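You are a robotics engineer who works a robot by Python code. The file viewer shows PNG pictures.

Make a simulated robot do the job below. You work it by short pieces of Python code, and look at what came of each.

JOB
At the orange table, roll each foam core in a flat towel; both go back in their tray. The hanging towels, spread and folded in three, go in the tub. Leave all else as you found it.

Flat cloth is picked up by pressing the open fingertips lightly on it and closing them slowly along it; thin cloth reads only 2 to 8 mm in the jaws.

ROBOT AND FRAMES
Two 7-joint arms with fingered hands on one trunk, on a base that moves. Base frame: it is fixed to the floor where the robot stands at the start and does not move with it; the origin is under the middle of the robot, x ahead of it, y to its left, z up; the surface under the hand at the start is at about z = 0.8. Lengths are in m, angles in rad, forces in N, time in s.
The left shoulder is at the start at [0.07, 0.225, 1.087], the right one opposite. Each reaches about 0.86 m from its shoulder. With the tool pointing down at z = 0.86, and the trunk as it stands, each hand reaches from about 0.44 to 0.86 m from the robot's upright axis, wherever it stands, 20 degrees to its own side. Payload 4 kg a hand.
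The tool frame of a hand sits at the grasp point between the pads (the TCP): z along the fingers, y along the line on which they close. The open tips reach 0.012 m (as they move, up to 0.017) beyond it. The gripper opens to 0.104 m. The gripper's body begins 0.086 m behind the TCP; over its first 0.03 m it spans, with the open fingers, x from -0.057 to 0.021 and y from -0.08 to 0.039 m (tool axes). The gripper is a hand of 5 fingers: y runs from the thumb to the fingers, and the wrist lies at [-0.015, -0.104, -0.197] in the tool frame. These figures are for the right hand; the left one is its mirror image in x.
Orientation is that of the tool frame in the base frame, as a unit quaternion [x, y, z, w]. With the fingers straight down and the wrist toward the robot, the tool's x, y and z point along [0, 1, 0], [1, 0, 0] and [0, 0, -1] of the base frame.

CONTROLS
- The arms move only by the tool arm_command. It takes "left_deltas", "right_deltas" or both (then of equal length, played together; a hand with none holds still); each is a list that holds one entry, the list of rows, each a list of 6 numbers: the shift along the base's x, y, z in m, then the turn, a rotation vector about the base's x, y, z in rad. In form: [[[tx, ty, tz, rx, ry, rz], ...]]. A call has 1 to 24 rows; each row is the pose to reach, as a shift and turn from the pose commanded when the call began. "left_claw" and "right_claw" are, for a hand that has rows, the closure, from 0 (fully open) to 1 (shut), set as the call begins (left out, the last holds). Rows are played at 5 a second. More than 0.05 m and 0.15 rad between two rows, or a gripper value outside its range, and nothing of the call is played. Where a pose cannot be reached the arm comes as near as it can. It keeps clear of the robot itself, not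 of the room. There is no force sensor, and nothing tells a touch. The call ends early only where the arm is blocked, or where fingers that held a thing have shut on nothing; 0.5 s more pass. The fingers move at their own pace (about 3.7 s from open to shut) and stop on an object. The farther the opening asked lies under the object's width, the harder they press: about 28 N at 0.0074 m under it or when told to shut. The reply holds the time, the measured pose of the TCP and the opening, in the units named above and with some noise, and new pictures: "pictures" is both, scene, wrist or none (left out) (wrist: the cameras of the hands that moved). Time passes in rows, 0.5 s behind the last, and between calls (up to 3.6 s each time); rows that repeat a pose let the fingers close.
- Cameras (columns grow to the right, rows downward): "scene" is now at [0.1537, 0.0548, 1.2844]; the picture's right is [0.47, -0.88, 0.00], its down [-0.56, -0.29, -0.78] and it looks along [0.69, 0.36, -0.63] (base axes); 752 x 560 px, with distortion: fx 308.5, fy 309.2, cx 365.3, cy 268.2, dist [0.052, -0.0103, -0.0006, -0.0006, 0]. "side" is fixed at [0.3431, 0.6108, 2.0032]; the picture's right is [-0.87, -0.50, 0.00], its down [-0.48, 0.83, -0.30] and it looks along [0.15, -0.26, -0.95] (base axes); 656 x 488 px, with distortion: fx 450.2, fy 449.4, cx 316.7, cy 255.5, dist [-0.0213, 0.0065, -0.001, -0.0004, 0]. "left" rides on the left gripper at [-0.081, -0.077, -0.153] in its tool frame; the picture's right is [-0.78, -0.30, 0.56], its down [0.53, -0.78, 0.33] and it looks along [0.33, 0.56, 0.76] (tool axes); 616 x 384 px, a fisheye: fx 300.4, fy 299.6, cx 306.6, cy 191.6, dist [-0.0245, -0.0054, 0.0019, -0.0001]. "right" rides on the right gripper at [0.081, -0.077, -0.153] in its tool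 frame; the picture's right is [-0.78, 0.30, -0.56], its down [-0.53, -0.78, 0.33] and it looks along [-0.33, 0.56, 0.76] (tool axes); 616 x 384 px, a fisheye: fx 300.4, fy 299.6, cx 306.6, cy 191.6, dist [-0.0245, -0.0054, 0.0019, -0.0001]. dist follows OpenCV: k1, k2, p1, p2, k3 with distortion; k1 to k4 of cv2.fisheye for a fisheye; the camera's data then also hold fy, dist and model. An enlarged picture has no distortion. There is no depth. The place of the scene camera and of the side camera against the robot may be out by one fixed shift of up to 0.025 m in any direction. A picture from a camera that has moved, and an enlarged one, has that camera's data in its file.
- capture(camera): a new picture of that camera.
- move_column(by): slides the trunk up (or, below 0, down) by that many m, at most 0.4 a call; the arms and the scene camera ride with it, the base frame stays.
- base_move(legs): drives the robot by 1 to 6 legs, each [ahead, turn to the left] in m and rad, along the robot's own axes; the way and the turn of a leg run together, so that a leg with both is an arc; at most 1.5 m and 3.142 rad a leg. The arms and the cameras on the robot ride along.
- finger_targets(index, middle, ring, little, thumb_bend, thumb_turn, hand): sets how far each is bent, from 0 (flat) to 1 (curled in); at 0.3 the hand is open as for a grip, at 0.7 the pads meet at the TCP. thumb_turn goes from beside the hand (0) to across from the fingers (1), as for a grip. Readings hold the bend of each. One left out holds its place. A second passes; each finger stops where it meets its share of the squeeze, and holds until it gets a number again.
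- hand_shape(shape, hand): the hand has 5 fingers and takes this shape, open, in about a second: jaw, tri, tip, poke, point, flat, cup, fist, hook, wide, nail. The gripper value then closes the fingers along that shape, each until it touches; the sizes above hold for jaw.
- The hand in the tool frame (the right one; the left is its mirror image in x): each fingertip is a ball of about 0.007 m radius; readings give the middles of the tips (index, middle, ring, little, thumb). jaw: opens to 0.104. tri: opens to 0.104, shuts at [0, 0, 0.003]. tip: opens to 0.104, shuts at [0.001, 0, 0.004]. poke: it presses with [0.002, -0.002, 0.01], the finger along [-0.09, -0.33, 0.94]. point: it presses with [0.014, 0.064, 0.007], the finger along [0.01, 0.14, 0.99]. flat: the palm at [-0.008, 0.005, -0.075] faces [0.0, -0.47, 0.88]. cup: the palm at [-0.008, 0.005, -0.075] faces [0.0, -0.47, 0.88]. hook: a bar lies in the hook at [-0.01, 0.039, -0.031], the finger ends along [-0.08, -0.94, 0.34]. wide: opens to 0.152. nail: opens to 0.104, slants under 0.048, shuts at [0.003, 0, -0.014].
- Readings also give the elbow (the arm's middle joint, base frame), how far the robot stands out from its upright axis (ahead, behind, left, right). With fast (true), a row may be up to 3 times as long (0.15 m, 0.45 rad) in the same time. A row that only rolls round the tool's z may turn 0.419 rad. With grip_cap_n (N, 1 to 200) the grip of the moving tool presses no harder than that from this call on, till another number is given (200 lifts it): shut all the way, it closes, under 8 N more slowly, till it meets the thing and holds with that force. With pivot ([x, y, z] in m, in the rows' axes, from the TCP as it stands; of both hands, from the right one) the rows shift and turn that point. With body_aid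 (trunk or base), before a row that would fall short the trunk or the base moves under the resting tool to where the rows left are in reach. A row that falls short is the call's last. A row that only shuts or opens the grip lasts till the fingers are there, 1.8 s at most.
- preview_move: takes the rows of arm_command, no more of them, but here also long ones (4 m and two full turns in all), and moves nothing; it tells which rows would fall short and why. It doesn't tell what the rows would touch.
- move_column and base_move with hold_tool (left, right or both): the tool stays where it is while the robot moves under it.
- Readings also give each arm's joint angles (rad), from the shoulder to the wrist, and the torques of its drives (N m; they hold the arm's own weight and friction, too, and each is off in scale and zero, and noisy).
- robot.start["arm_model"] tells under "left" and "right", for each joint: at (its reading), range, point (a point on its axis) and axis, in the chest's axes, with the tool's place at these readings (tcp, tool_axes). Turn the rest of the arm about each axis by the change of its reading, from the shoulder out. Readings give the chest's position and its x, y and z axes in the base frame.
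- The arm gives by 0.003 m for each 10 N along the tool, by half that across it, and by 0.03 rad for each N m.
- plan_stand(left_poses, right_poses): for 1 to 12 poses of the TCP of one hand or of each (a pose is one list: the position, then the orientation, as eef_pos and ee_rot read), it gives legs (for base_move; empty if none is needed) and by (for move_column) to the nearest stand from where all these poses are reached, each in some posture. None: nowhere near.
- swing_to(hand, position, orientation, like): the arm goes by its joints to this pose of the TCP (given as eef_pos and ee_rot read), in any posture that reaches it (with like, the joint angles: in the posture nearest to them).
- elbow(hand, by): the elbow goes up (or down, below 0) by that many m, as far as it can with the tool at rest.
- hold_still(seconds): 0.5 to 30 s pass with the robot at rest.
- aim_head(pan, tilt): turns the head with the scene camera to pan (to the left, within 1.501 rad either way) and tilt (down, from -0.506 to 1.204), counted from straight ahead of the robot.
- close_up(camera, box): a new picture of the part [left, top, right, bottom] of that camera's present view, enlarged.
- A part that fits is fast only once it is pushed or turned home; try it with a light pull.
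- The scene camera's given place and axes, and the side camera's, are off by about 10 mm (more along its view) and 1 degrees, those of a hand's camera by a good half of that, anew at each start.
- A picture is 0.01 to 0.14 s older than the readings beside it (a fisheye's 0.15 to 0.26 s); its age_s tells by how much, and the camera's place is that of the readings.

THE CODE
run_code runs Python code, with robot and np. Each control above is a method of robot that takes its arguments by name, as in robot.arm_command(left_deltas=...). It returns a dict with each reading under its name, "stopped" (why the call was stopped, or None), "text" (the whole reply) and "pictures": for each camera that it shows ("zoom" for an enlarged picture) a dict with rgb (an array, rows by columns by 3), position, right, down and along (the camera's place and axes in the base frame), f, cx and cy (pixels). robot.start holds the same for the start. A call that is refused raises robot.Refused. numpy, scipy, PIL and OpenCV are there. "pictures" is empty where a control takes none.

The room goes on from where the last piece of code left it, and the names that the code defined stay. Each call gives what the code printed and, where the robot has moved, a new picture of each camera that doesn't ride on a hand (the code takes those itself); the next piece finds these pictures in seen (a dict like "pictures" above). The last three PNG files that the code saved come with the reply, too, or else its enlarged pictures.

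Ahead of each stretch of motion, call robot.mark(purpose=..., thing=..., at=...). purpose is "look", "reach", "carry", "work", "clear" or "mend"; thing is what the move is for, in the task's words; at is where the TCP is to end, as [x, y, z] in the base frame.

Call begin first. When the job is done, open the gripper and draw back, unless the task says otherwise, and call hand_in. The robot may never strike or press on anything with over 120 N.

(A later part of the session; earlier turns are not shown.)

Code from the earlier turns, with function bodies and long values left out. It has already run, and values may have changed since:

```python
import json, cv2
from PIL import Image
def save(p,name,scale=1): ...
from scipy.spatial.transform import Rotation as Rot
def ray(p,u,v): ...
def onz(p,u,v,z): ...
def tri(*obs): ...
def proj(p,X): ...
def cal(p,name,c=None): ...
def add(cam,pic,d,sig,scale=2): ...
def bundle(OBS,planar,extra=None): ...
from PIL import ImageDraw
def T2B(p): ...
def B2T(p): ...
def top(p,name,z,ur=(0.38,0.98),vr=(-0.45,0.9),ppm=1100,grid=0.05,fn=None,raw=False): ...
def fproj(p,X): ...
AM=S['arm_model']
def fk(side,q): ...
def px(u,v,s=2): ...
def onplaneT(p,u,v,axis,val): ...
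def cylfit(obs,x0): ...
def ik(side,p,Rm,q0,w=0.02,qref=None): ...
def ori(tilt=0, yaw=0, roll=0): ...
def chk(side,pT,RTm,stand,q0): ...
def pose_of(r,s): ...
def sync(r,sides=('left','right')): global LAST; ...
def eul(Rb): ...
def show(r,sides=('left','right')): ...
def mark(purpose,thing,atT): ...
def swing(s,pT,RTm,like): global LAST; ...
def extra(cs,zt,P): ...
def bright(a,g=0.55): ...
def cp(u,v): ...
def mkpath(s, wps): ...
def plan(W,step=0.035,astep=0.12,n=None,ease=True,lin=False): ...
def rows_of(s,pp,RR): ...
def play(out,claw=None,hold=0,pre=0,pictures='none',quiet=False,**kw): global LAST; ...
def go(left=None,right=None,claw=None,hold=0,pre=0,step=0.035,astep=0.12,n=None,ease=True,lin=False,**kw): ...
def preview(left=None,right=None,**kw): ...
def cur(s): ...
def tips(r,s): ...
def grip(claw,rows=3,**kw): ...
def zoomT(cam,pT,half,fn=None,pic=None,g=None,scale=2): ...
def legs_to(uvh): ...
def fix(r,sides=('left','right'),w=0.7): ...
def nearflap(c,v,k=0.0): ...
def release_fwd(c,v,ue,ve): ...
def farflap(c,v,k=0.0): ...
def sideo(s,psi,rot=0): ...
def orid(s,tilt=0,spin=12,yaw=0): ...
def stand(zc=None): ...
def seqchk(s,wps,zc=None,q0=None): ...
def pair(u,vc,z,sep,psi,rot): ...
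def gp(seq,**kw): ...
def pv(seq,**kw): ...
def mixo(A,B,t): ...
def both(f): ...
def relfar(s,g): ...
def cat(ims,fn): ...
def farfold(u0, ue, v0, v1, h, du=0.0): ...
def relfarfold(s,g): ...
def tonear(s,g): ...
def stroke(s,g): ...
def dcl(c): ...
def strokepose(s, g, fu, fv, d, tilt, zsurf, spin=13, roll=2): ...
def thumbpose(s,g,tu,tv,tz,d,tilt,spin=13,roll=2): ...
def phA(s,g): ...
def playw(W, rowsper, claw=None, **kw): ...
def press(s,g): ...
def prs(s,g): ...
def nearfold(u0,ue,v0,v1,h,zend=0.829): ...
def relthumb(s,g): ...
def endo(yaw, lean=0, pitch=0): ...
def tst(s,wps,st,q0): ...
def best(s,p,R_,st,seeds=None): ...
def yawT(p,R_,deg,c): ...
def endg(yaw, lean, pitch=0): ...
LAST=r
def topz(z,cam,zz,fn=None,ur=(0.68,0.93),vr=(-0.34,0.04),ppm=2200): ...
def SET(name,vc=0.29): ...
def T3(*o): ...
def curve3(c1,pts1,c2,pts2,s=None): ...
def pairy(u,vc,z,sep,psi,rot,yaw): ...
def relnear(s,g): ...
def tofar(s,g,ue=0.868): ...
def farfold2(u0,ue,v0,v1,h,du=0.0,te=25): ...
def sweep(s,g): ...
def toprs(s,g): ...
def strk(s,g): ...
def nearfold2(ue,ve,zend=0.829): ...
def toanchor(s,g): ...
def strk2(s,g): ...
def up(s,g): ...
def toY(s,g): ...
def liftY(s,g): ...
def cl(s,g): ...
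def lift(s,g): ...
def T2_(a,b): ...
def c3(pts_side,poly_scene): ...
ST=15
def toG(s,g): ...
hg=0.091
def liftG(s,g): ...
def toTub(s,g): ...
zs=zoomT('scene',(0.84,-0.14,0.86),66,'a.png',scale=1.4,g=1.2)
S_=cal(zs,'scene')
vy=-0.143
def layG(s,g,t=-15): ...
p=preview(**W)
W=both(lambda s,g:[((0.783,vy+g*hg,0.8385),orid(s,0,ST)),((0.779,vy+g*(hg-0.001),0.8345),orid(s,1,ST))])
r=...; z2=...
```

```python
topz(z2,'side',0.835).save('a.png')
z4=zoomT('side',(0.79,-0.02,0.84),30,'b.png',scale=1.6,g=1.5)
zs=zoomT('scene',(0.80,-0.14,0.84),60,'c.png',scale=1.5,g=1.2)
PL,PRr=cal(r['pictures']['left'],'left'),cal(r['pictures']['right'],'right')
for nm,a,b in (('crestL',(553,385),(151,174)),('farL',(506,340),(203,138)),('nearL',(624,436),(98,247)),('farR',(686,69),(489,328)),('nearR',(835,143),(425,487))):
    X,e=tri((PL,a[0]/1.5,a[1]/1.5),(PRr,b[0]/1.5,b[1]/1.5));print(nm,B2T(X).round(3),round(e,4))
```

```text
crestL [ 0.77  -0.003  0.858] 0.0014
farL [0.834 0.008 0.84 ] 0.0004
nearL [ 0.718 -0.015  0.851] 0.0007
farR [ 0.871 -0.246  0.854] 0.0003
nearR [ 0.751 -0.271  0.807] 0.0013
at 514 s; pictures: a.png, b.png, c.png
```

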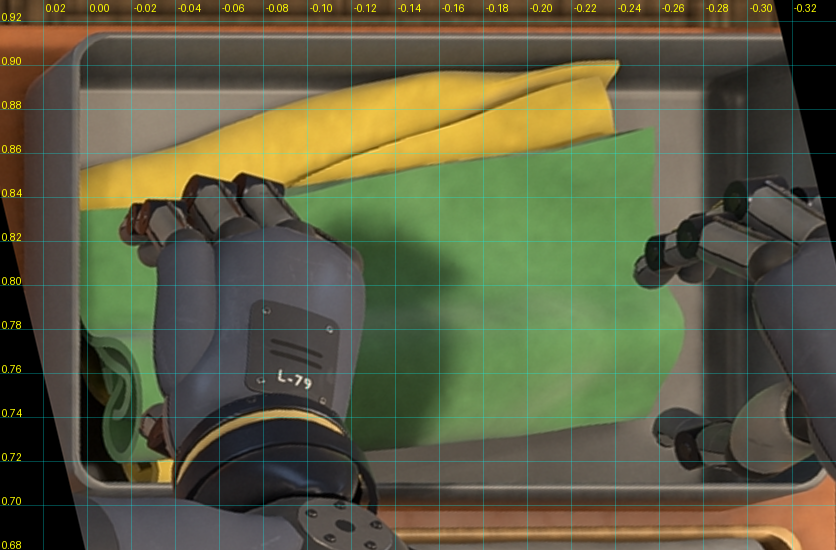

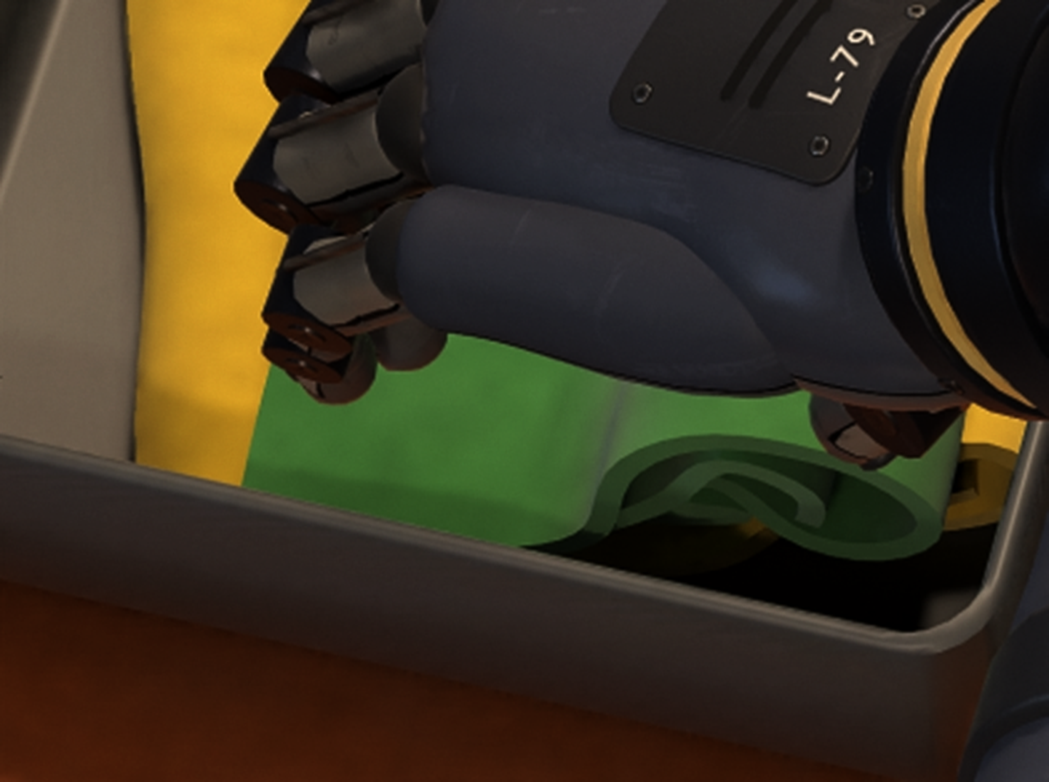

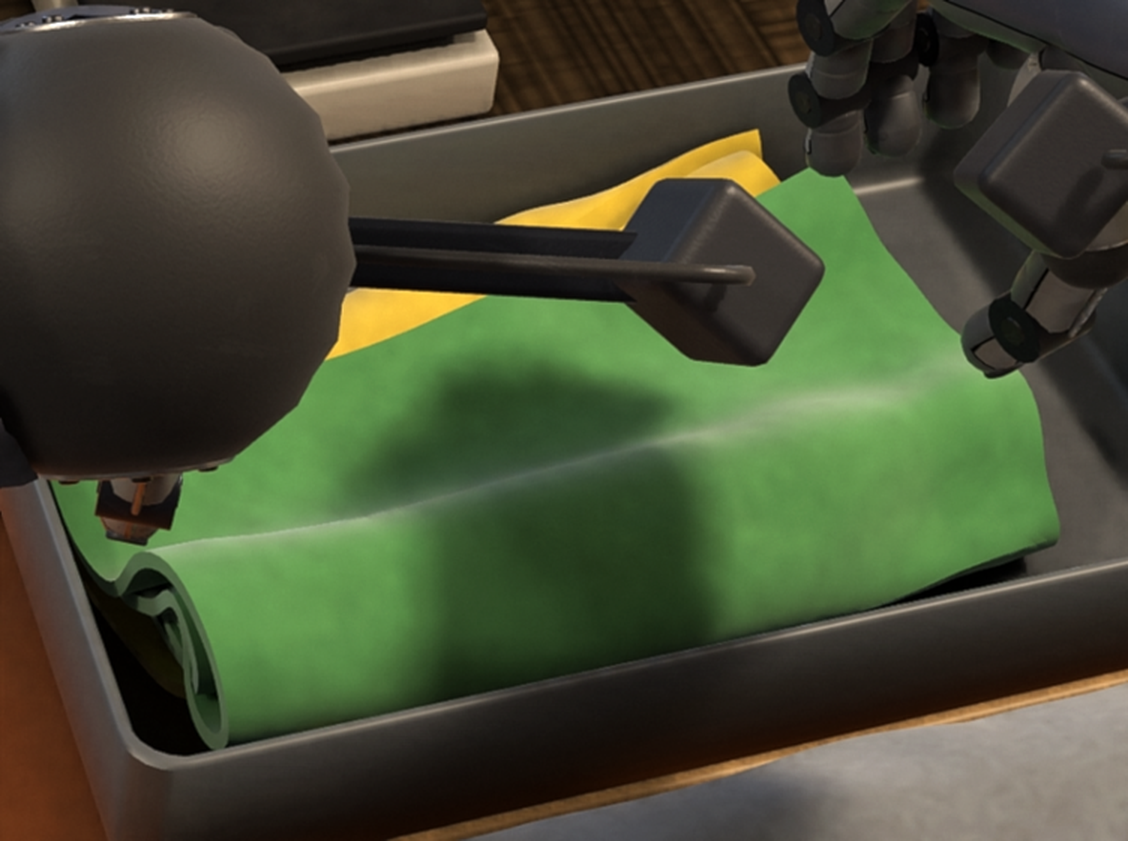

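```python
from scipy import ndimage as ndi
def hmap(views,ur,vr,zs_,ppm=1500,win=9,hp=6):
    H=int((ur[1]-ur[0])*ppm);Wd=int((vr[1]-vr[0])*ppm)
    uu,vv=np.meshgrid(ur[1]-(np.arange(H)+.5)/ppm,vr[1]-(np.arange(Wd)+.5)/ppm,indexing='ij')
    G=[np.log(q['rgb'].astype(np.float32).mean(2)+8) for q in views]
    sc=[]
    for z in zs_:
        X=T2B(np.stack([uu.ravel(),vv.ravel(),np.full(H*Wd,z)],1));R=[]
        for q,g_ in zip(views,G):
            px_=fproj(q,X).reshape(H,Wd,2).astype(np.float32)
            a=cv2.remap(g_,px_[...,0],px_[...,1],cv2.INTER_LINEAR)
            a=cv2.GaussianBlur(a,(0,0),1.2);a=a-cv2.GaussianBlur(a,(0,0),hp);a=np.clip(a,-0.03,0.03)
            R.append(a)
        s=0;n=0
        for i in range(len(R)):
            for j in range(i+1,len(R)):
                f=lambda a:cv2.GaussianBlur(a,(0,0),win)
                s=s+np.maximum(f(R[i]*R[j])/np.sqrt(f(R[i]**2)*f(R[j]**2)+1e-12),0)**2;n+=1
        sc.append(s/n)
    sc=np.array(sc);return np.array(zs_)[sc.argmax(0)],sc.max(0)
def showh(Z,Cf,ur,vr,fn,lo=0.80,hi=0.885,th=0.08,ppm=1500,sc=1.6):
    a=cv2.applyColorMap(np.clip((Z-lo)/(hi-lo)*255,0,255).astype(np.uint8),cv2.COLORMAP_JET)[...,::-1].copy();a[Cf<th]=0
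    im=Image.fromarray(a).resize((int(a.shape[1]*sc),int(a.shape[0]*sc)));d=ImageDraw.Draw(im)
    for u in np.arange(np.ceil(ur[0]/0.02)*0.02,ur[1],0.02):
        d.text((2,(ur[1]-u)*ppm*sc-5),'%.2f'%u,fill='white')
        for v in np.arange(np.ceil(vr[0]/0.02)*0.02,vr[1],0.02):
            i,j=int((ur[1]-u)*ppm),int((vr[1]-v)*ppm)
            if i<Z.shape[0] and j<Z.shape[1] and Cf[i,j]>th: d.text((j*sc-8,i*sc-5),'%d'%round(Z[i,j]*1000),fill='black')
    for v in np.arange(np.ceil(vr[0]/0.02)*0.02,vr[1],0.04): d.text(((vr[1]-v)*ppm*sc-12,2),'%.2f'%v,fill='white')
    im.save(fn)
zr=zoomT('right',(0.79,-0.13,0.84),170);zl=zoomT('left',(0.79,-0.13,0.84),150)
views=[cal(zr,'right'),cal(zs,'scene'),cal(z2,'side'),cal(zl,'left')]
ur,vr=(0.70,0.91),(-0.30,0.02)
Z,Cf=hmap(views,ur,vr,np.arange(0.80,0.886,0.002));showh(Z,Cf,ur,vr,'a.png');print(Cf.max(),np.median(Cf))
```

```text
0.9014475 0.29311478
at 514 s; pictures: a.png
```

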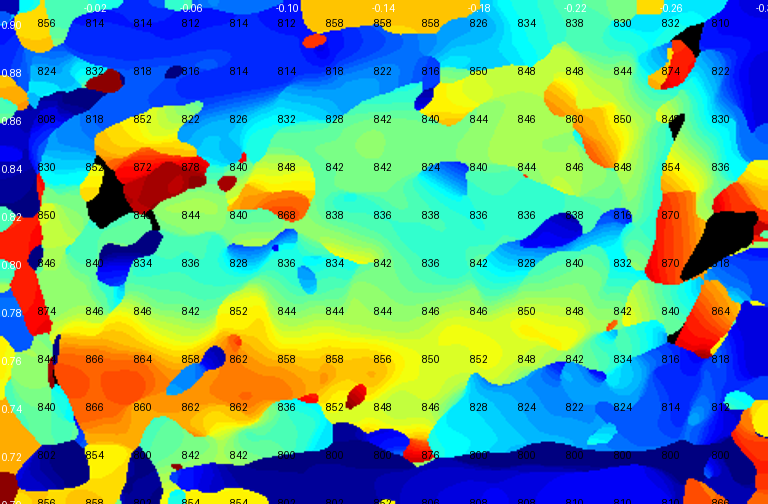

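```python
for vc in (0.22,0.30):
    for t in (25,35,45):
        W=both(lambda s,g:[((0.66,0.1+g*0.095,0.96),orid(s,5,15)),((0.52,vc+g*0.093,0.88),orid(s,t/2,15)),((0.462,vc+g*0.093,0.81),orid(s,t,15))])
        print(vc,t);p=preview(**W)
st=stand()
for h in (-15,0,7):
  for t in (25,35,45):
    print(h,t,[np.round(best(s,(0.462,0.28+g*0.093,0.81),orid(s,t,15),(st[0],st[1],h,st[3]))[0],2) for s,g in (('left',1),('right',-1))])
```

```text
0.22 25
left hand would fall short: row 11, 12, 13, 14, 15 (row 11: joint 4 at its end (1 is at the shoulder); short by 0.013 m and 0.0 rad; another posture of the arm reaches the last pose; with body_aid the robot looks for a place from which the rows are in reach)
left fingertips at the last pose, as now bent (base frame): [[0.387, 0.423, 0.818], [0.386, 0.44, 0.82], [0.384, 0.456, 0.825], [0.381, 0.47, 0.839], [0.328, 0.429, 0.794]]
right fingertips at the last pose, as now bent (base frame): [[0.431, 0.271, 0.819], [0.439, 0.256, 0.821], [0.447, 0.241, 0.825], [0.451, 0.229, 0.839], [0.385, 0.234, 0.794]]
0.22 35
left hand would fall short: row 11, 12, 13, 14, 15 (row 11: joint 4 at its end (1 is at the shoulder); short by 0.02 m and 0.017 rad; another posture of the arm reaches the last pose; with body_aid the robot looks for a place from which the rows are in reach)
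left fingertips at the last pose, as now bent (base frame): [[0.385, 0.423, 0.823], [0.384, 0.439, 0.825], [0.381, 0.455, 0.83], [0.375, 0.468, 0.845], [0.331, 0.43, 0.79]]
right fingertips at the last pose, as now bent (base frame): [[0.429, 0.27, 0.823], [0.437, 0.255, 0.827], [0.444, 0.24, 0.831], [0.445, 0.227, 0.845], [0.388, 0.235, 0.79]]
0.22 45
left hand would fall short: row 11, 12, 13, 14 (row 11: joint 4 at its end (1 is at the shoulder); short by 0.02 m and 0.017 rad; another posture of the arm reaches the last pose; with body_aid the robot looks for a place from which the rows are in reach)
left fingertips at the last pose, as now bent (base frame): [[0.382, 0.422, 0.827], [0.381, 0.438, 0.83], [0.377, 0.454, 0.835], [0.369, 0.466, 0.849], [0.335, 0.431, 0.786]]
right fingertips at the last pose, as now bent (base frame): [[0.427, 0.269, 0.827], [0.434, 0.254, 0.831], [0.44, 0.239, 0.836], [0.439, 0.225, 0.85], [0.392, 0.236, 0.786]]
0.3 25
left hand would fall short: row 12, 13, 14, 15, 16, 17, 18, 19 (row 12: joint 4 at its end (1 is at the shoulder); short by 0.035 m and 0.017 rad; another posture of the arm reaches the last pose; with body_aid the robot looks for a place from which the rows are in reach)
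left fingertips at the last pose, as now bent (base frame): [[0.364, 0.5, 0.818], [0.364, 0.517, 0.82], [0.362, 0.532, 0.825], [0.358, 0.547, 0.839], [0.306, 0.506, 0.794]]
right fingertips at the last pose, as now bent (base frame): [[0.409, 0.347, 0.819], [0.417, 0.333, 0.821], [0.425, 0.318, 0.825], [0.428, 0.305, 0.839], [0.363, 0.311, 0.794]]
0.3 35
left hand would fall short: row 11, 12, 13, 14, 15, 16, 17, 18, 19 (row 11: joint 4 at its end (1 is at the shoulder); short by 0.008 m and 0.0 rad; another posture of the arm reaches the last pose; with body_aid the robot looks for a place from which the rows are in reach)
left fingertips at the last pose, as now bent (base frame): [[0.363, 0.499, 0.823], [0.361, 0.516, 0.825], [0.359, 0.531, 0.83], [0.353, 0.545, 0.845], [0.309, 0.507, 0.79]]
right fingertips at the last pose, as now bent (base frame): [[0.407, 0.347, 0.823], [0.414, 0.332, 0.827], [0.422, 0.317, 0.831], [0.423, 0.304, 0.845], [0.366, 0.312, 0.79]]
0.3 45
left hand would fall short: row 11, 12, 13, 14, 15, 16, 17 (row 11: joint 4 at its end (1 is at the shoulder); short by 0.03 m and 0.035 rad; another posture of the arm reaches the last pose; with body_aid the robot looks for a place from which the rows are in reach)
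left fingertips at the last pose, as now bent (base frame): [[0.36, 0.499, 0.827], [0.358, 0.515, 0.83], [0.355, 0.53, 0.835], [0.347, 0.543, 0.849], [0.313, 0.508, 0.786]]
right fingertips at the last pose, as now bent (base frame): [[0.404, 0.346, 0.827], [0.411, 0.331, 0.831], [0.418, 0.316, 0.836], [0.417, 0.302, 0.85], [0.37, 0.313, 0.786]]
-15 25 [np.float64(0.24), np.float64(0.54)]
-15 35 [np.float64(0.35), np.float64(0.61)]
-15 45 [np.float64(0.49), np.float64(0.72)]
0 25 [np.float64(0.26), np.float64(0.45)]
0 35 [np.float64(0.36), np.float64(0.54)]
0 45 [np.float64(0.48), np.float64(0.66)]
7 25 [np.float64(0.28), np.float64(0.42)]
7 35 [np.float64(0.38), np.float64(0.52)]
7 45 [np.float64(0.5), np.float64(0.62)]
at 514 s; pictures: scene, side
```

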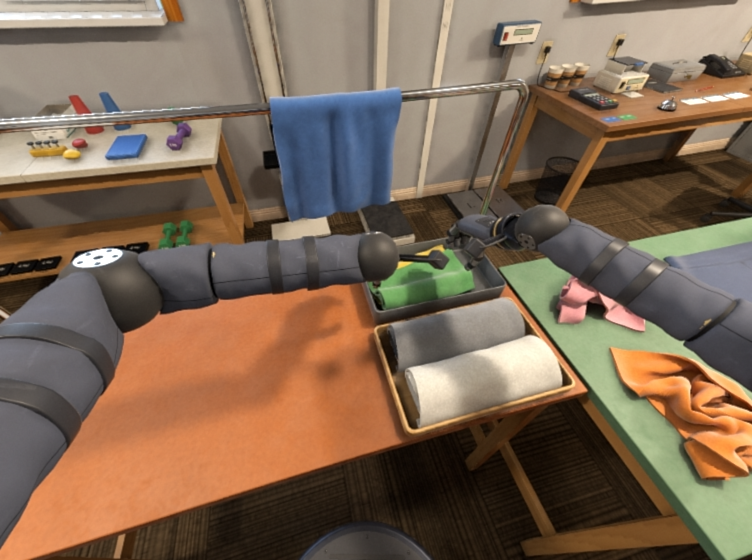

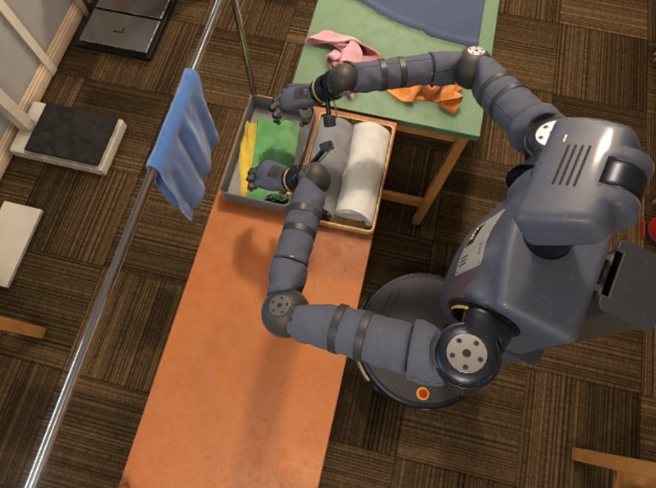

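```python
print(LAST['trunk travel left (down, up)'])
def chk(W):
    out=plan(W);a={}
    for s,(pp,RR) in out.items():
        idx=np.unique(np.linspace(0,len(pp)-1,min(24,len(pp))).round().astype(int));a[s+'_deltas']=[rows_of(s,pp[idx],RR[idx])]
    t=robot.preview_move(**a)['text'].split('\n');t=[l[:170] for l in t if 'fingertips' not in l]
    print(len(idx),t);return 'every row is in reach' in t[0]
for vc in (0.20,0.24):
    for t in (30,40):
        W=both(lambda s,g:[((0.68,0.05+g*0.09,0.965),orid(s,3,15)),((0.60,vc+g*0.09,0.93),orid(s,3,15)),((0.565,vc+g*0.09,0.885),orid(s,3,15)),((0.495,vc+g*0.09,0.83),orid(s,0,15)),((0.462,vc+g*0.09,0.805),orid(s,t,15))])
        print(vc,t,end=' ');chk(W)
```

```text
[-0.746, 0.194]
0.2 30 21 ['every row is in reach']
0.2 40 22 ['every row is in reach']
0.24 30 22 ['every row is in reach']
0.24 40 23 ['every row is in reach']
at 514 s; pictures: scene, side
```

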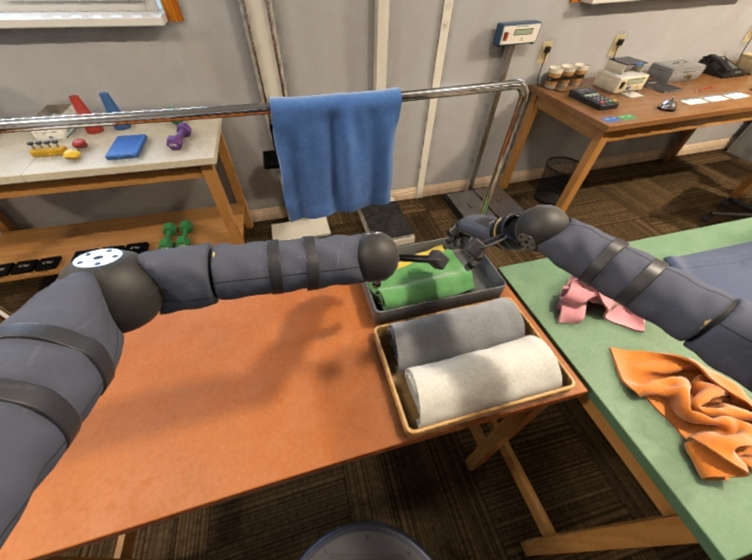

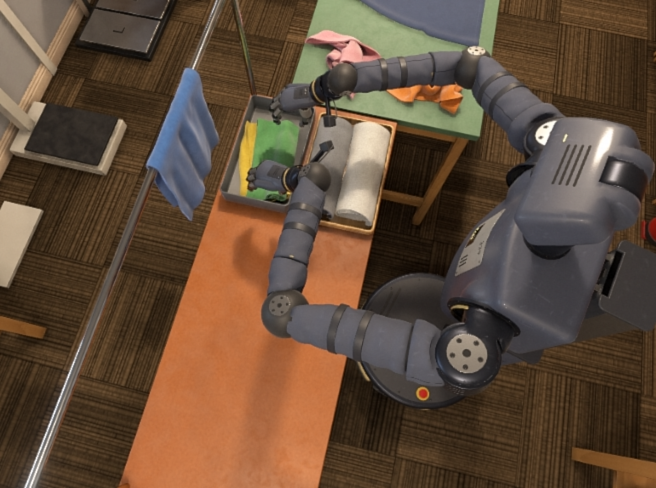

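```python
def orr(s,tilt,spin,roll):
    g=1 if s=='left' else -1
    return ori(tilt,0,-g*roll)@Rot.from_euler('z',g*spin,degrees=True).as_matrix()
print(np.abs(orr('left',5,15,0)-orid('left',5,15)).max(),np.abs(orr('right',5,15,0)-orid('right',5,15)).max())
PR_={'left':(0.762,-0.044),'right':(0.768,-0.182)}
W=both(lambda s,g:[((PR_[s][0]-0.004,PR_[s][1]+(0.015 if s=='left' else 0),0.92),orr(s,3,15,4)),((*PR_[s],0.88),orr(s,0,16,7))])
ok=chk(both(lambda s,g:W[s]+[((*PR_[s],0.843),orr(s,0,16,7))]))
if ok:
    mark('mend','folded green towel',(*PR_['right'],0.843))
    r=go(**W,claw={'left':0.54,'right':0.54},pictures='wrist')
    print(tips(r,'left').round(4));print(tips(r,'right').round(4))
    save(bright(r['pictures']['left']['rgb'],1.2),'a.png',1.5);save(bright(r['pictures']['right']['rgb'],1.2),'b.png',1.5)
    zs=zoomT('scene',(0.78,-0.12,0.85),60,'c.png',scale=1.5,g=1.2)
```

```text
0.0 0.0
6 ['every row is in reach']
note: ["left joints allow a turn about the tool's z of: [0.698, -0.873]", "right joints allow a turn about the tool's z of: [2.094, -0.524]"]
rows 5
t 516.1 stopped None chest [0.0953, 0.2172, 1.2516]
  left T [ 0.7618 -0.0447  0.8805] tilt/yaw/roll [  1.7 -16.2  -6.7] err [-0.0002 -0.0007  0.0005] open 0.0484 
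    q [1.204, 0.103, -1.571, 1.154, 0.621, -1.026, 1.337] tq [18.41, -1.23, 5.87, 2.23, -0.6, 0.29, 0.01] elbowT [0.58 0.31 1.13]
  right T [ 0.7679 -0.1828  0.8801] tilt/yaw/roll [ 2.  16.1  6.9] err [-0.0001 -0.0008  0.0001] open 0.0493 
    q [1.058, 0.565, -1.162, 1.033, 1.398, -0.794, -0.213] tq [17.31, 2.35, 5.37, 3.08, 0.22, 0.65, -0.09] elbowT [ 0.36 -0.28  1.12]
[[ 0.7898 -0.0594  0.8786]
 [ 0.7943 -0.0433  0.8766]
 [ 0.7992 -0.0281  0.877 ]
 [ 0.8049 -0.011   0.8883]
 [ 0.7311 -0.036   0.8769]]
[[ 0.7961 -0.168   0.8779]
 [ 0.8009 -0.1848  0.8766]
 [ 0.8054 -0.2013  0.8768]
 [ 0.812  -0.2153  0.8879]
 [ 0.7376 -0.1909  0.8764]]
at 516 s; pictures: scene, side, a.png, b.png, c.png
```

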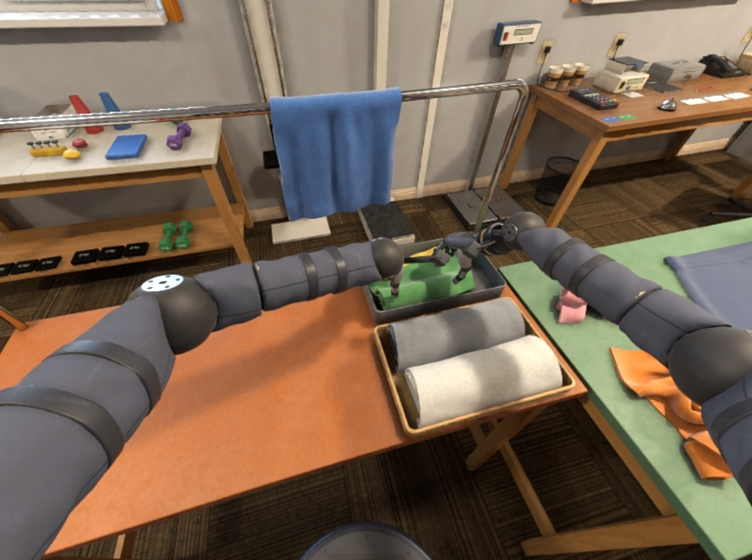

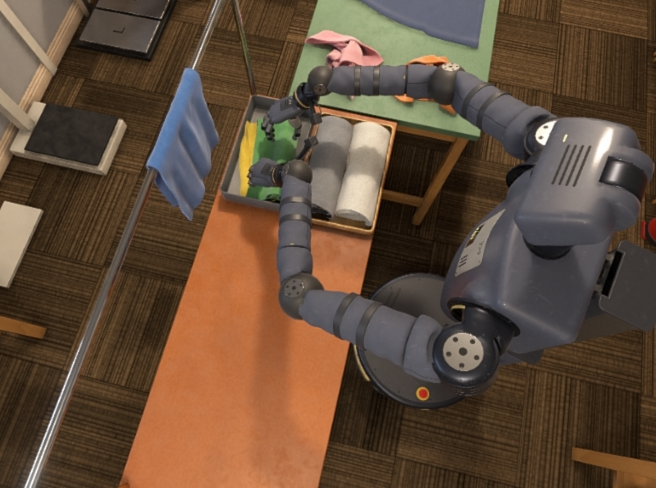

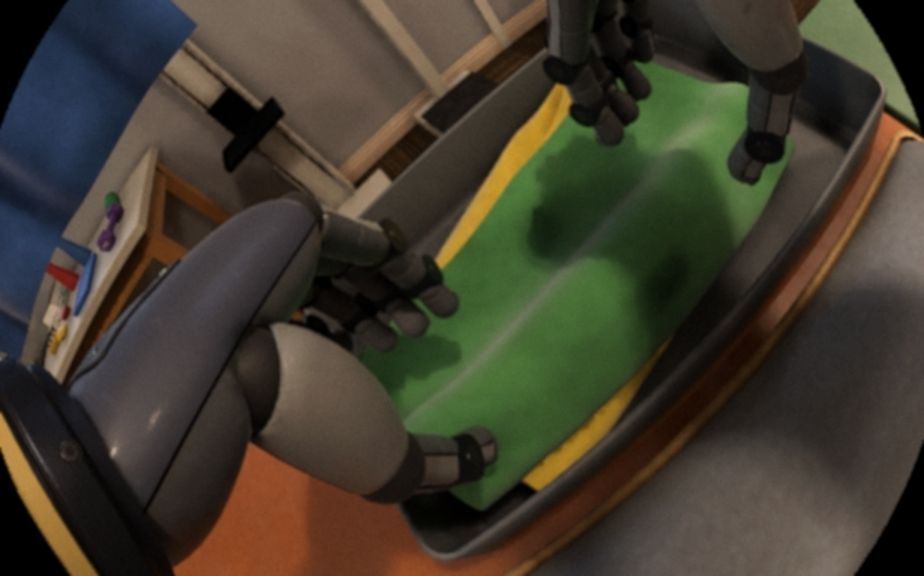

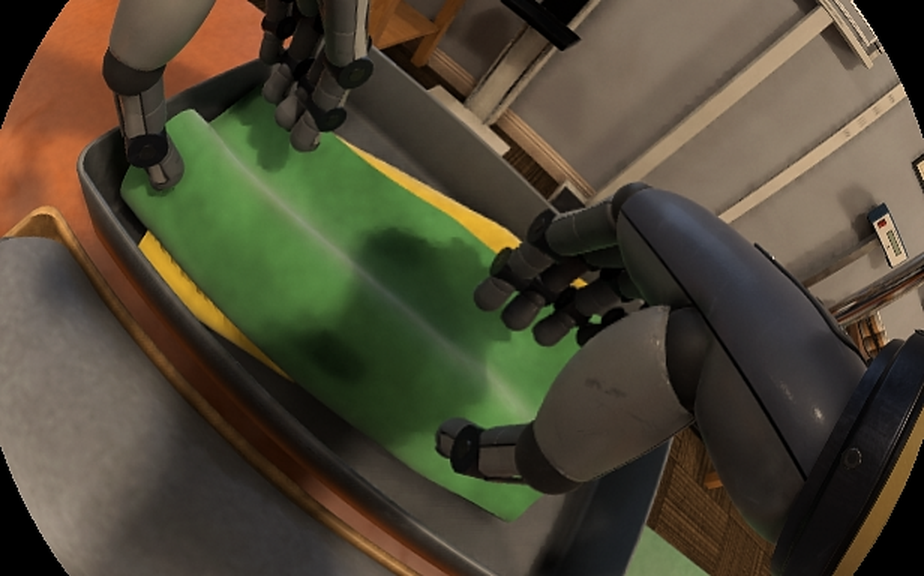

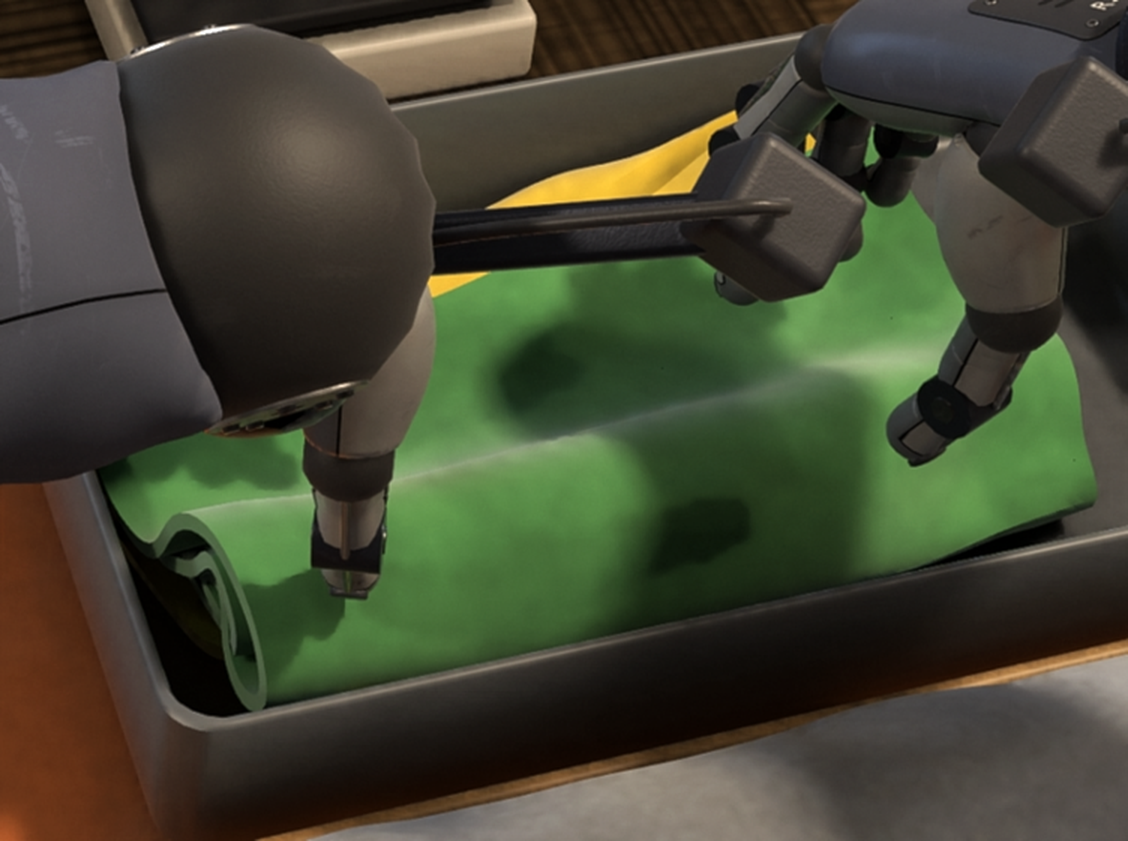

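```python
fix(LAST)
TL={'left':0,'right':4};ZG={'left':0.8415,'right':0.8395}
PR_={'left':(0.7625,-0.044),'right':(0.770,-0.182)}
r=go(**both(lambda s,g:[((*PR_[s],ZG[s]),orr(s,TL[s],16,7))]),n=4)
if not r['stopped']:
    r=go(**both(lambda s,g:[((PR_[s][0]+0.003,PR_[s][1],ZG[s]),orr(s,TL[s],16,7))]),claw={'left':1,'right':1},n=9,ease=False,lin=True,grip_cap_n=15)
    print(r['left_bend'],r['right_bend'])
if not r['stopped']:
    r=go(**both(lambda s,g:[((PR_[s][0]+0.012,PR_[s][1],0.885),orr(s,3,16,7))]),n=5,pictures='wrist')
save(bright(r['pictures']['left']['rgb'],1.2),'a.png',1.5);save(bright(r['pictures']['right']['rgb'],1.2),'b.png',1.5)
zs=zoomT('scene',(0.78,-0.12,0.86),60,'c.png',scale=1.5,g=1.2)
```

```text
note: ["left joints allow a turn about the tool's z of: [0.698, -0.873]", "right joints allow a turn about the tool's z of: [0.0, -0.524]"]
rows 4
t 517.4 stopped None chest [0.0945, 0.217, 1.2522]
  left T [ 0.7616 -0.0439  0.8427] tilt/yaw/roll [  1.7 -16.2  -6.9] err [-0.0009  0.0001  0.0012] open 0.0487 
    q [1.154, 0.073, -1.606, 1.063, 0.586, -0.944, 1.354] tq [17.26, -0.91, 4.65, 1.66, -0.45, 0.01, -0.03] elbowT [0.57 0.31 1.12]
  right T [ 0.7697 -0.1821  0.8402] tilt/yaw/roll [ 6.  16.1  5.7] err [-0.0003 -0.0001  0.0007] open 0.049 
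    q [0.969, 0.539, -1.138, 0.984, 1.398, -0.654, -0.298] tq [17.11, 2.92, 5.16, 2.62, 0.25, 0.56, -0.09] elbowT [ 0.36 -0.27  1.09]
note: ["left joints allow a turn about the tool's z of: [0.698, -0.873]", "right joints allow a turn about the tool's z of: [0.0, -0.524]"]
rows 9
t 521.7 stopped None chest [0.0941, 0.2173, 1.2522]
  left T [ 0.764  -0.0451  0.8427] tilt/yaw/roll [  2.  -16.2  -7. ] err [-0.0015 -0.0011  0.0012] open 0.0 
    q [1.152, 0.066, -1.604, 1.047, 0.59, -0.934, 1.346] tq [16.23, 0.38, 4.01, -0.07, -0.36, -0.75, -0.24] elbowT [0.57 0.3  1.12]
  right T [ 0.7727 -0.1796  0.8409] tilt/yaw/roll [ 6.  16.1  5.8] err [-0.0003  0.0024  0.0014] open 0.0 
    q [0.974, 0.527, -1.134, 0.967, 1.403, -0.66, -0.307] tq [16.08, 5.26, 4.04, 0.79, -0.57, 0.59, -0.26] elbowT [ 0.36 -0.26  1.09]
[0.68, 0.7, 0.71, 0.72, 0.65, 1.0] [0.68, 0.7, 0.72, 0.72, 0.63, 1.0]
note: ["left joints allow a turn about the tool's z of: [0.698, -0.873]", "right joints allow a turn about the tool's z of: [1.92, -0.524]"]
rows 5
t 523.1 stopped None chest [0.0953, 0.2171, 1.2508]
  left T [ 0.7737 -0.0455  0.8844] tilt/yaw/roll [  4.6 -16.   -5.9] err [-0.0008 -0.0015 -0.0006] open 0.0 
    q [1.208, 0.094, -1.578, 1.138, 0.567, -1.021, 1.36] tq [18.1, 0.65, 5.56, 1.07, -0.61, -0.42, -0.19] elbowT [0.58 0.31 1.13]
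  right T [ 0.7819 -0.1804  0.8839] tilt/yaw/roll [ 4.7 16.4  6. ] err [-0.0001  0.0016 -0.0011] open 0.0 
    q [1.065, 0.546, -1.166, 1.009, 1.405, -0.745, -0.236] tq [18.06, 4.59, 5.65, 1.33, -0.27, 0.71, -0.19] elbowT [ 0.37 -0.27  1.12]
at 523 s; pictures: scene, side, a.png, b.png, c.png
```

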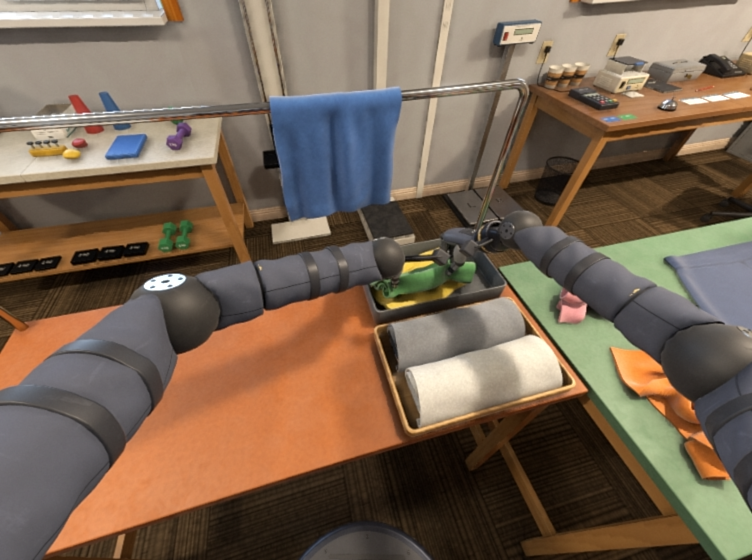

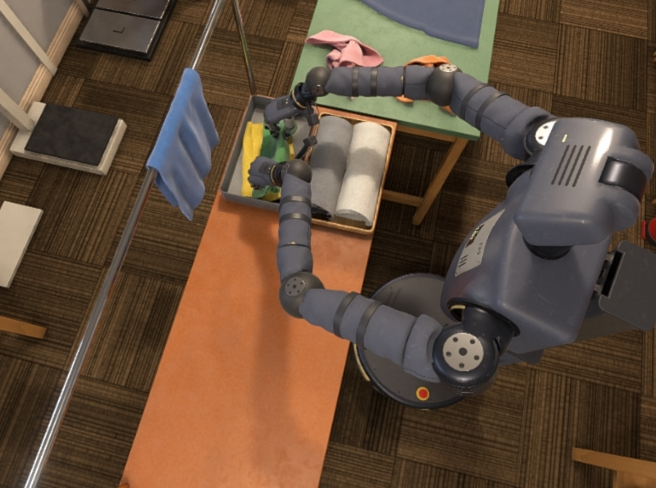

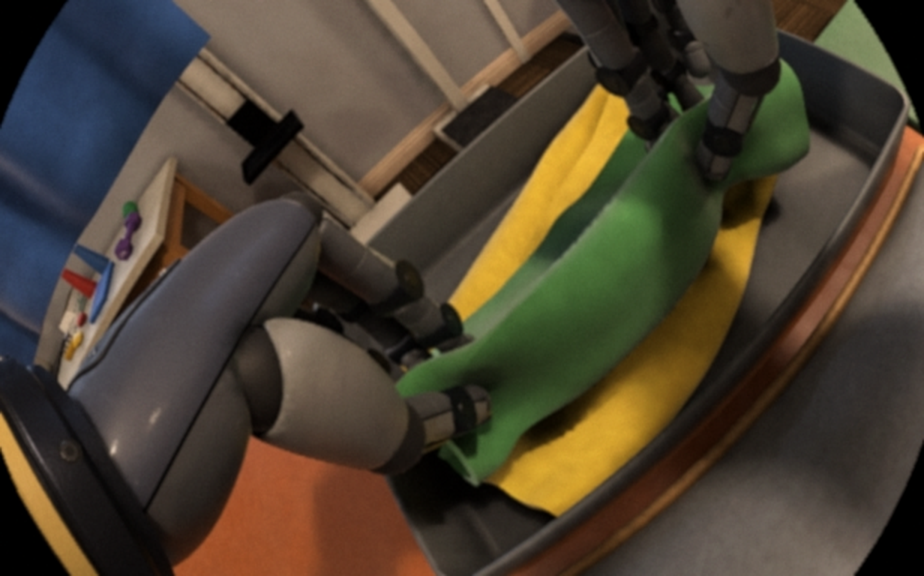

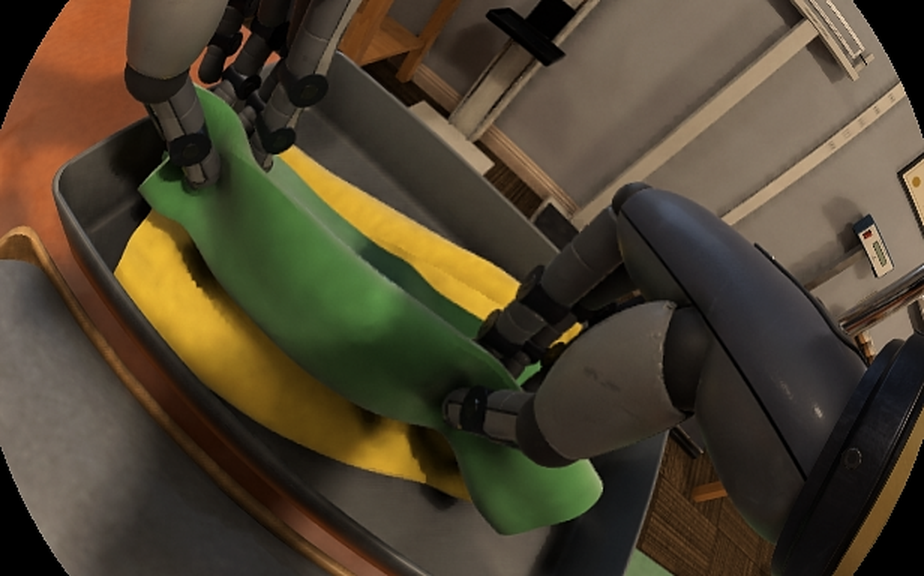

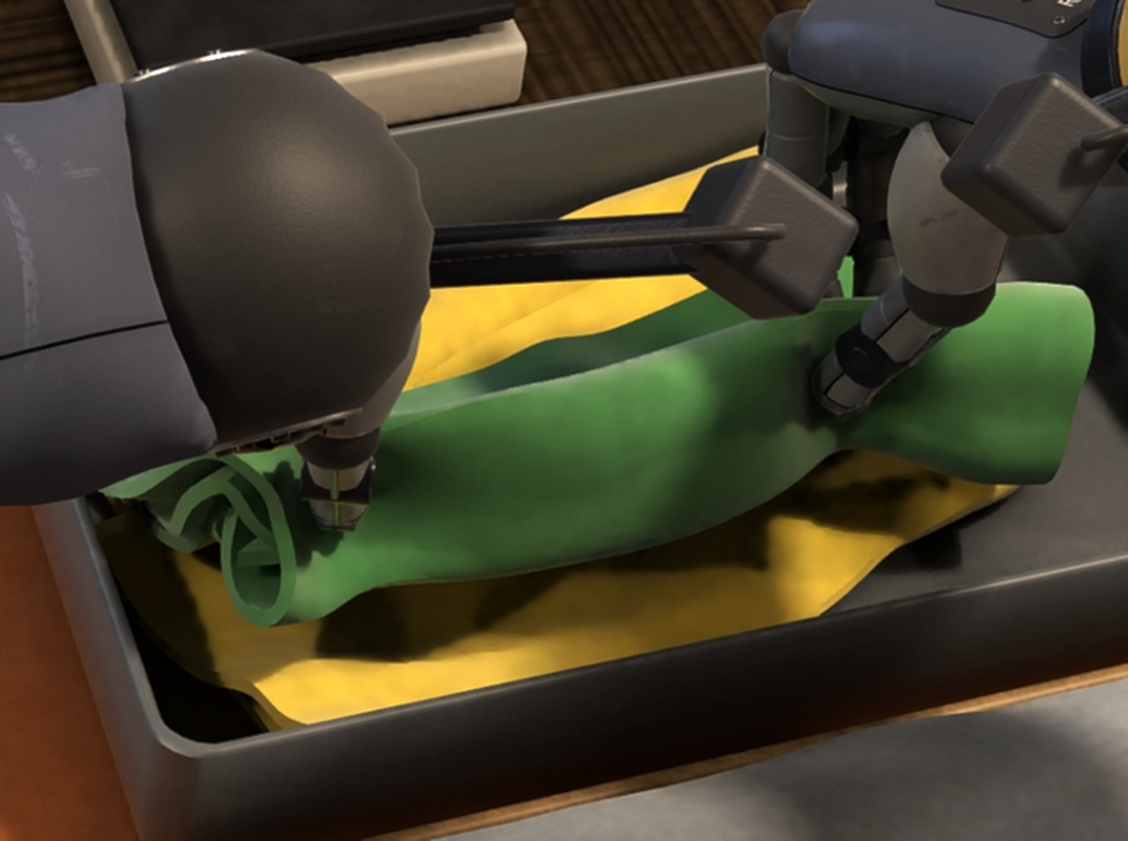

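```python
import linecache
ps=robot.capture(camera='scene')['pictures']['scene'];pd=robot.capture(camera='side')['pictures']['side']
pl=robot.capture(camera='left')['pictures']['left'];pr=robot.capture(camera='right')['pictures']['right']
save(ps,'a.png',1.5);save(pd,'b.png',1.5)
cat([Image.fromarray(bright(pl['rgb'],0.7)),Image.fromarray(bright(pr['rgb'],0.7))],'c.png')
```

```text
at 523 s; pictures: a.png, b.png, c.png
```

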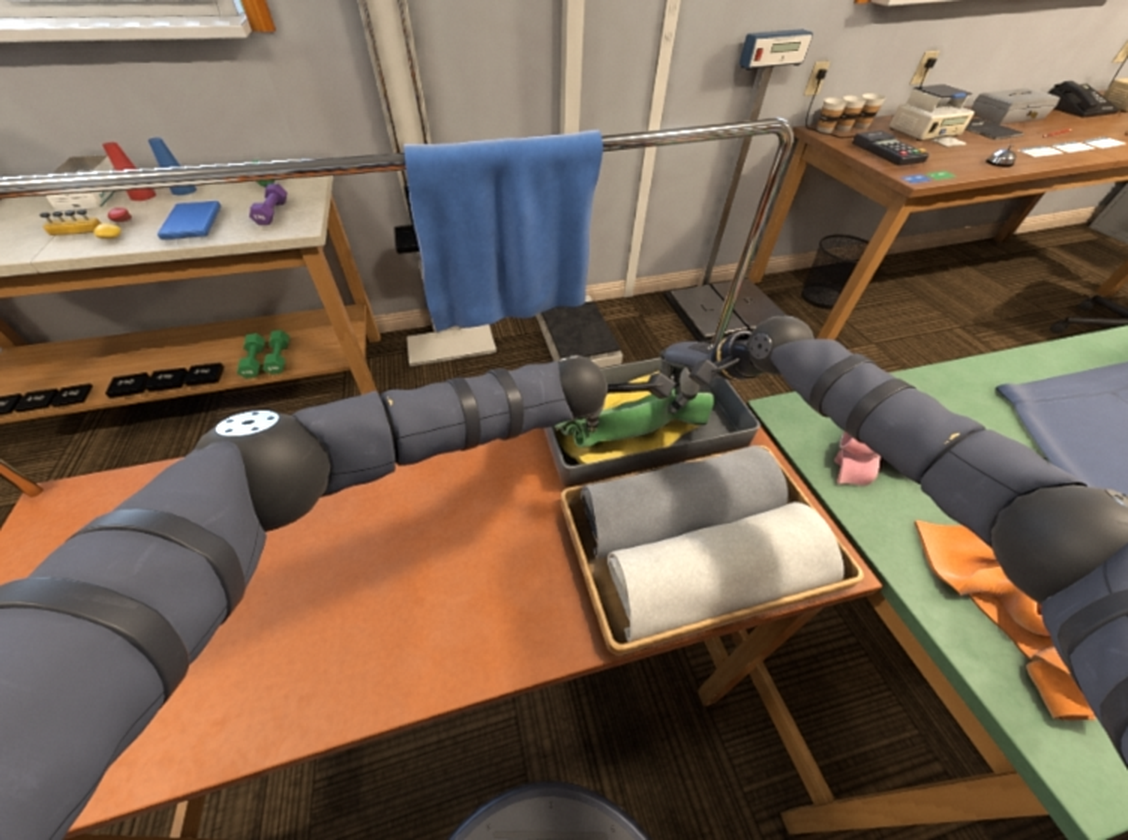

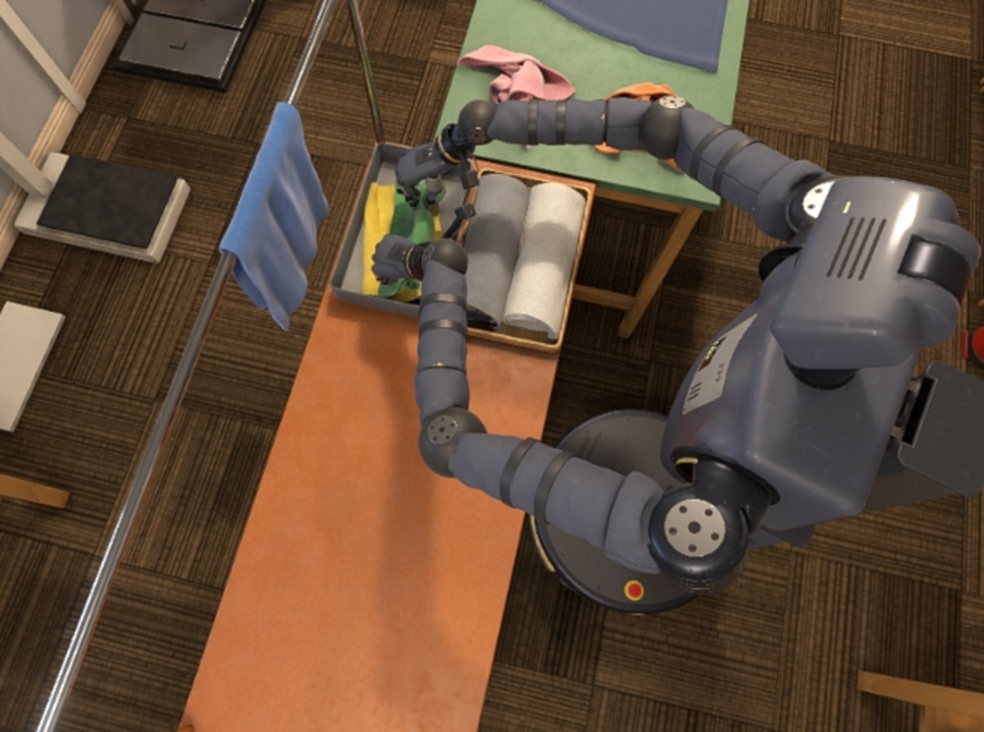

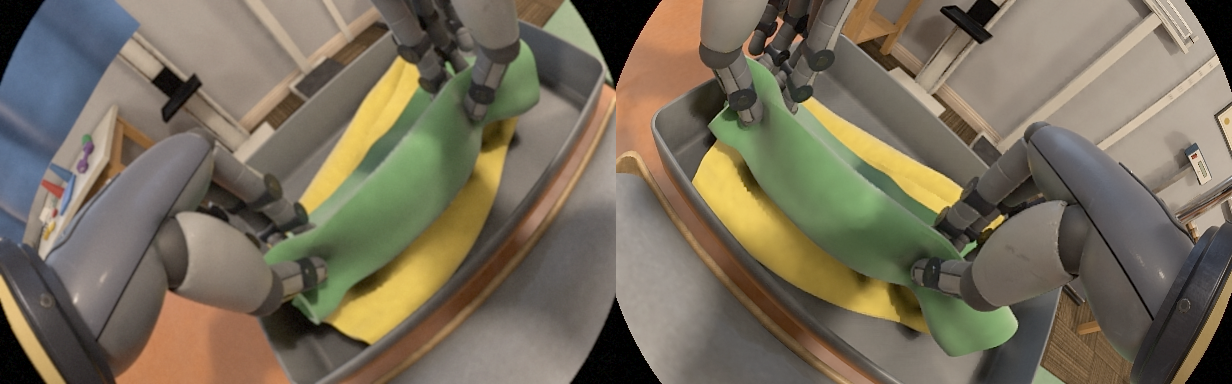

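```python
ks=sorted([k_ for k_ in linecache.cache if k_.startswith('code')],key=lambda s:int(s[4:]) if s[4:].isdigit() else 0)
def sand(s,g,fu,fv,fz,tilt,d,yaw=13,spin=0):
    R_=orid(s,tilt,spin,-g*yaw)
    c=R_@[g*0.0025,d/2,0.004]
    return np.array([fu,fv,fz])-c,R_
def thumb_of(p,R_,d): return p+R_@[0,-d/2,0.0025]
for vc in (0.19,0.23,0.27):
    for t in (45,55):
        def f(s,g):
            vv=vc+0.016+g*0.069
            return [((0.76,cur(s)[0][1]+0.02,0.96),orr(s,3,16,7)),((0.66,vv-0.08,0.955),orr(s,3,16,7)),((0.60,vv,0.905),orr(s,3,16,7)),((0.555,vv,0.87),orr(s,-4,16,7)),((0.515,vv,0.855),orr(s,-12,16,7)),((0.525,vv,0.82),orr(s,-2,16,7)),
               sand(s,g,0.476,vc+g*0.08,0.818,t,0.075),sand(s,g,0.476,vc+g*0.08,0.818,11,0.025)]
        print(vc,t,end=' ');chk(both(f))
print(robot.start['arm_model']['left']['range'] if 'range' in robot.start['arm_model']['left'] else AM['left']['range'])
print(LAST['text'])
```

```text
0.19 45 24 ['every row is in reach']
0.19 55 24 ['every row is in reach']
0.23 45 24 ['every row is in reach']
0.23 55 24 ['every row is in reach']
0.27 45 24 ['every row is in reach']
0.27 55 24 ['every row is in reach']
[[-1.15192, 2.96706], [-0.40143, 2.56563], [-2.56563, 2.56563], [0.03491, 2.51327], [-2.86234, 2.86234], [-2.00713, 2.00713], [-3.00197, 3.00197]]
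time_s: 523.1
left_eef_pos: [0.7558, 0.1714, 0.8844]
left_ee_rot: [0.703, 0.708, -0.008, 0.065]
left_opening: 0.0
left_shape: jaw
left_bend: [0.68, 0.7, 0.71, 0.72, 0.66, 1.0]
left_fingertips: [[-0.0072, 0.0075, 0.0045], [0.0111, 0.0055, 0.0049], [0.0288, 0.0013, 0.0008], [0.0422, 0.002, -0.0124], [-0.0034, -0.0161, 0.0039]]
left_joint angles: [1.208, 0.094, -1.578, 1.138, 0.567, -1.021, 1.36]
left_joint torques: [18.1, 0.65, 5.56, 1.07, -0.61, -0.42, -0.19]
left_elbow: [0.47, 0.46, 1.133]
right_eef_pos: [0.8012, 0.0441, 0.8839]
right_ee_rot: [0.482, 0.874, 0.061, -0.026]
right_opening: 0.0
right_shape: jaw
right_bend: [0.68, 0.7, 0.72, 0.72, 0.63, 1.0]
right_fingertips: [[0.0018, 0.0041, 0.0033], [-0.0119, 0.0029, 0.0057], [-0.0276, 0.0001, 0.0003], [-0.0421, 0.0026, -0.0119], [-0.0004, -0.0199, 0.0036]]
right_joint angles: [1.065, 0.546, -1.166, 1.009, 1.405, -0.745, -0.236]
right_joint torques: [18.06, 4.59, 5.65, 1.33, -0.27, 0.71, -0.19]
right_elbow: [0.431, -0.158, 1.117]
left joints allow a turn about the tool's z of: [0.698, -0.873]
right joints allow a turn about the tool's z of: [1.92, -0.524]
trunk travel left (down, up): [-0.746, 0.194]
robot x, y, heading: [0.0957, 0.218, 0.014]
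stands out: [0.76, 0.27, 0.31, 0.46]
chest position: [0.0953, 0.2171, 1.2508]
chest axes: [[0.9998, 0.0181, -0.0002], [-0.0181, 0.9998, 0.0002], [0.0002, -0.0002, 1.0]]
head pan, tilt: [0.0, 0.801]
at 523 s; pictures: scene, side
```

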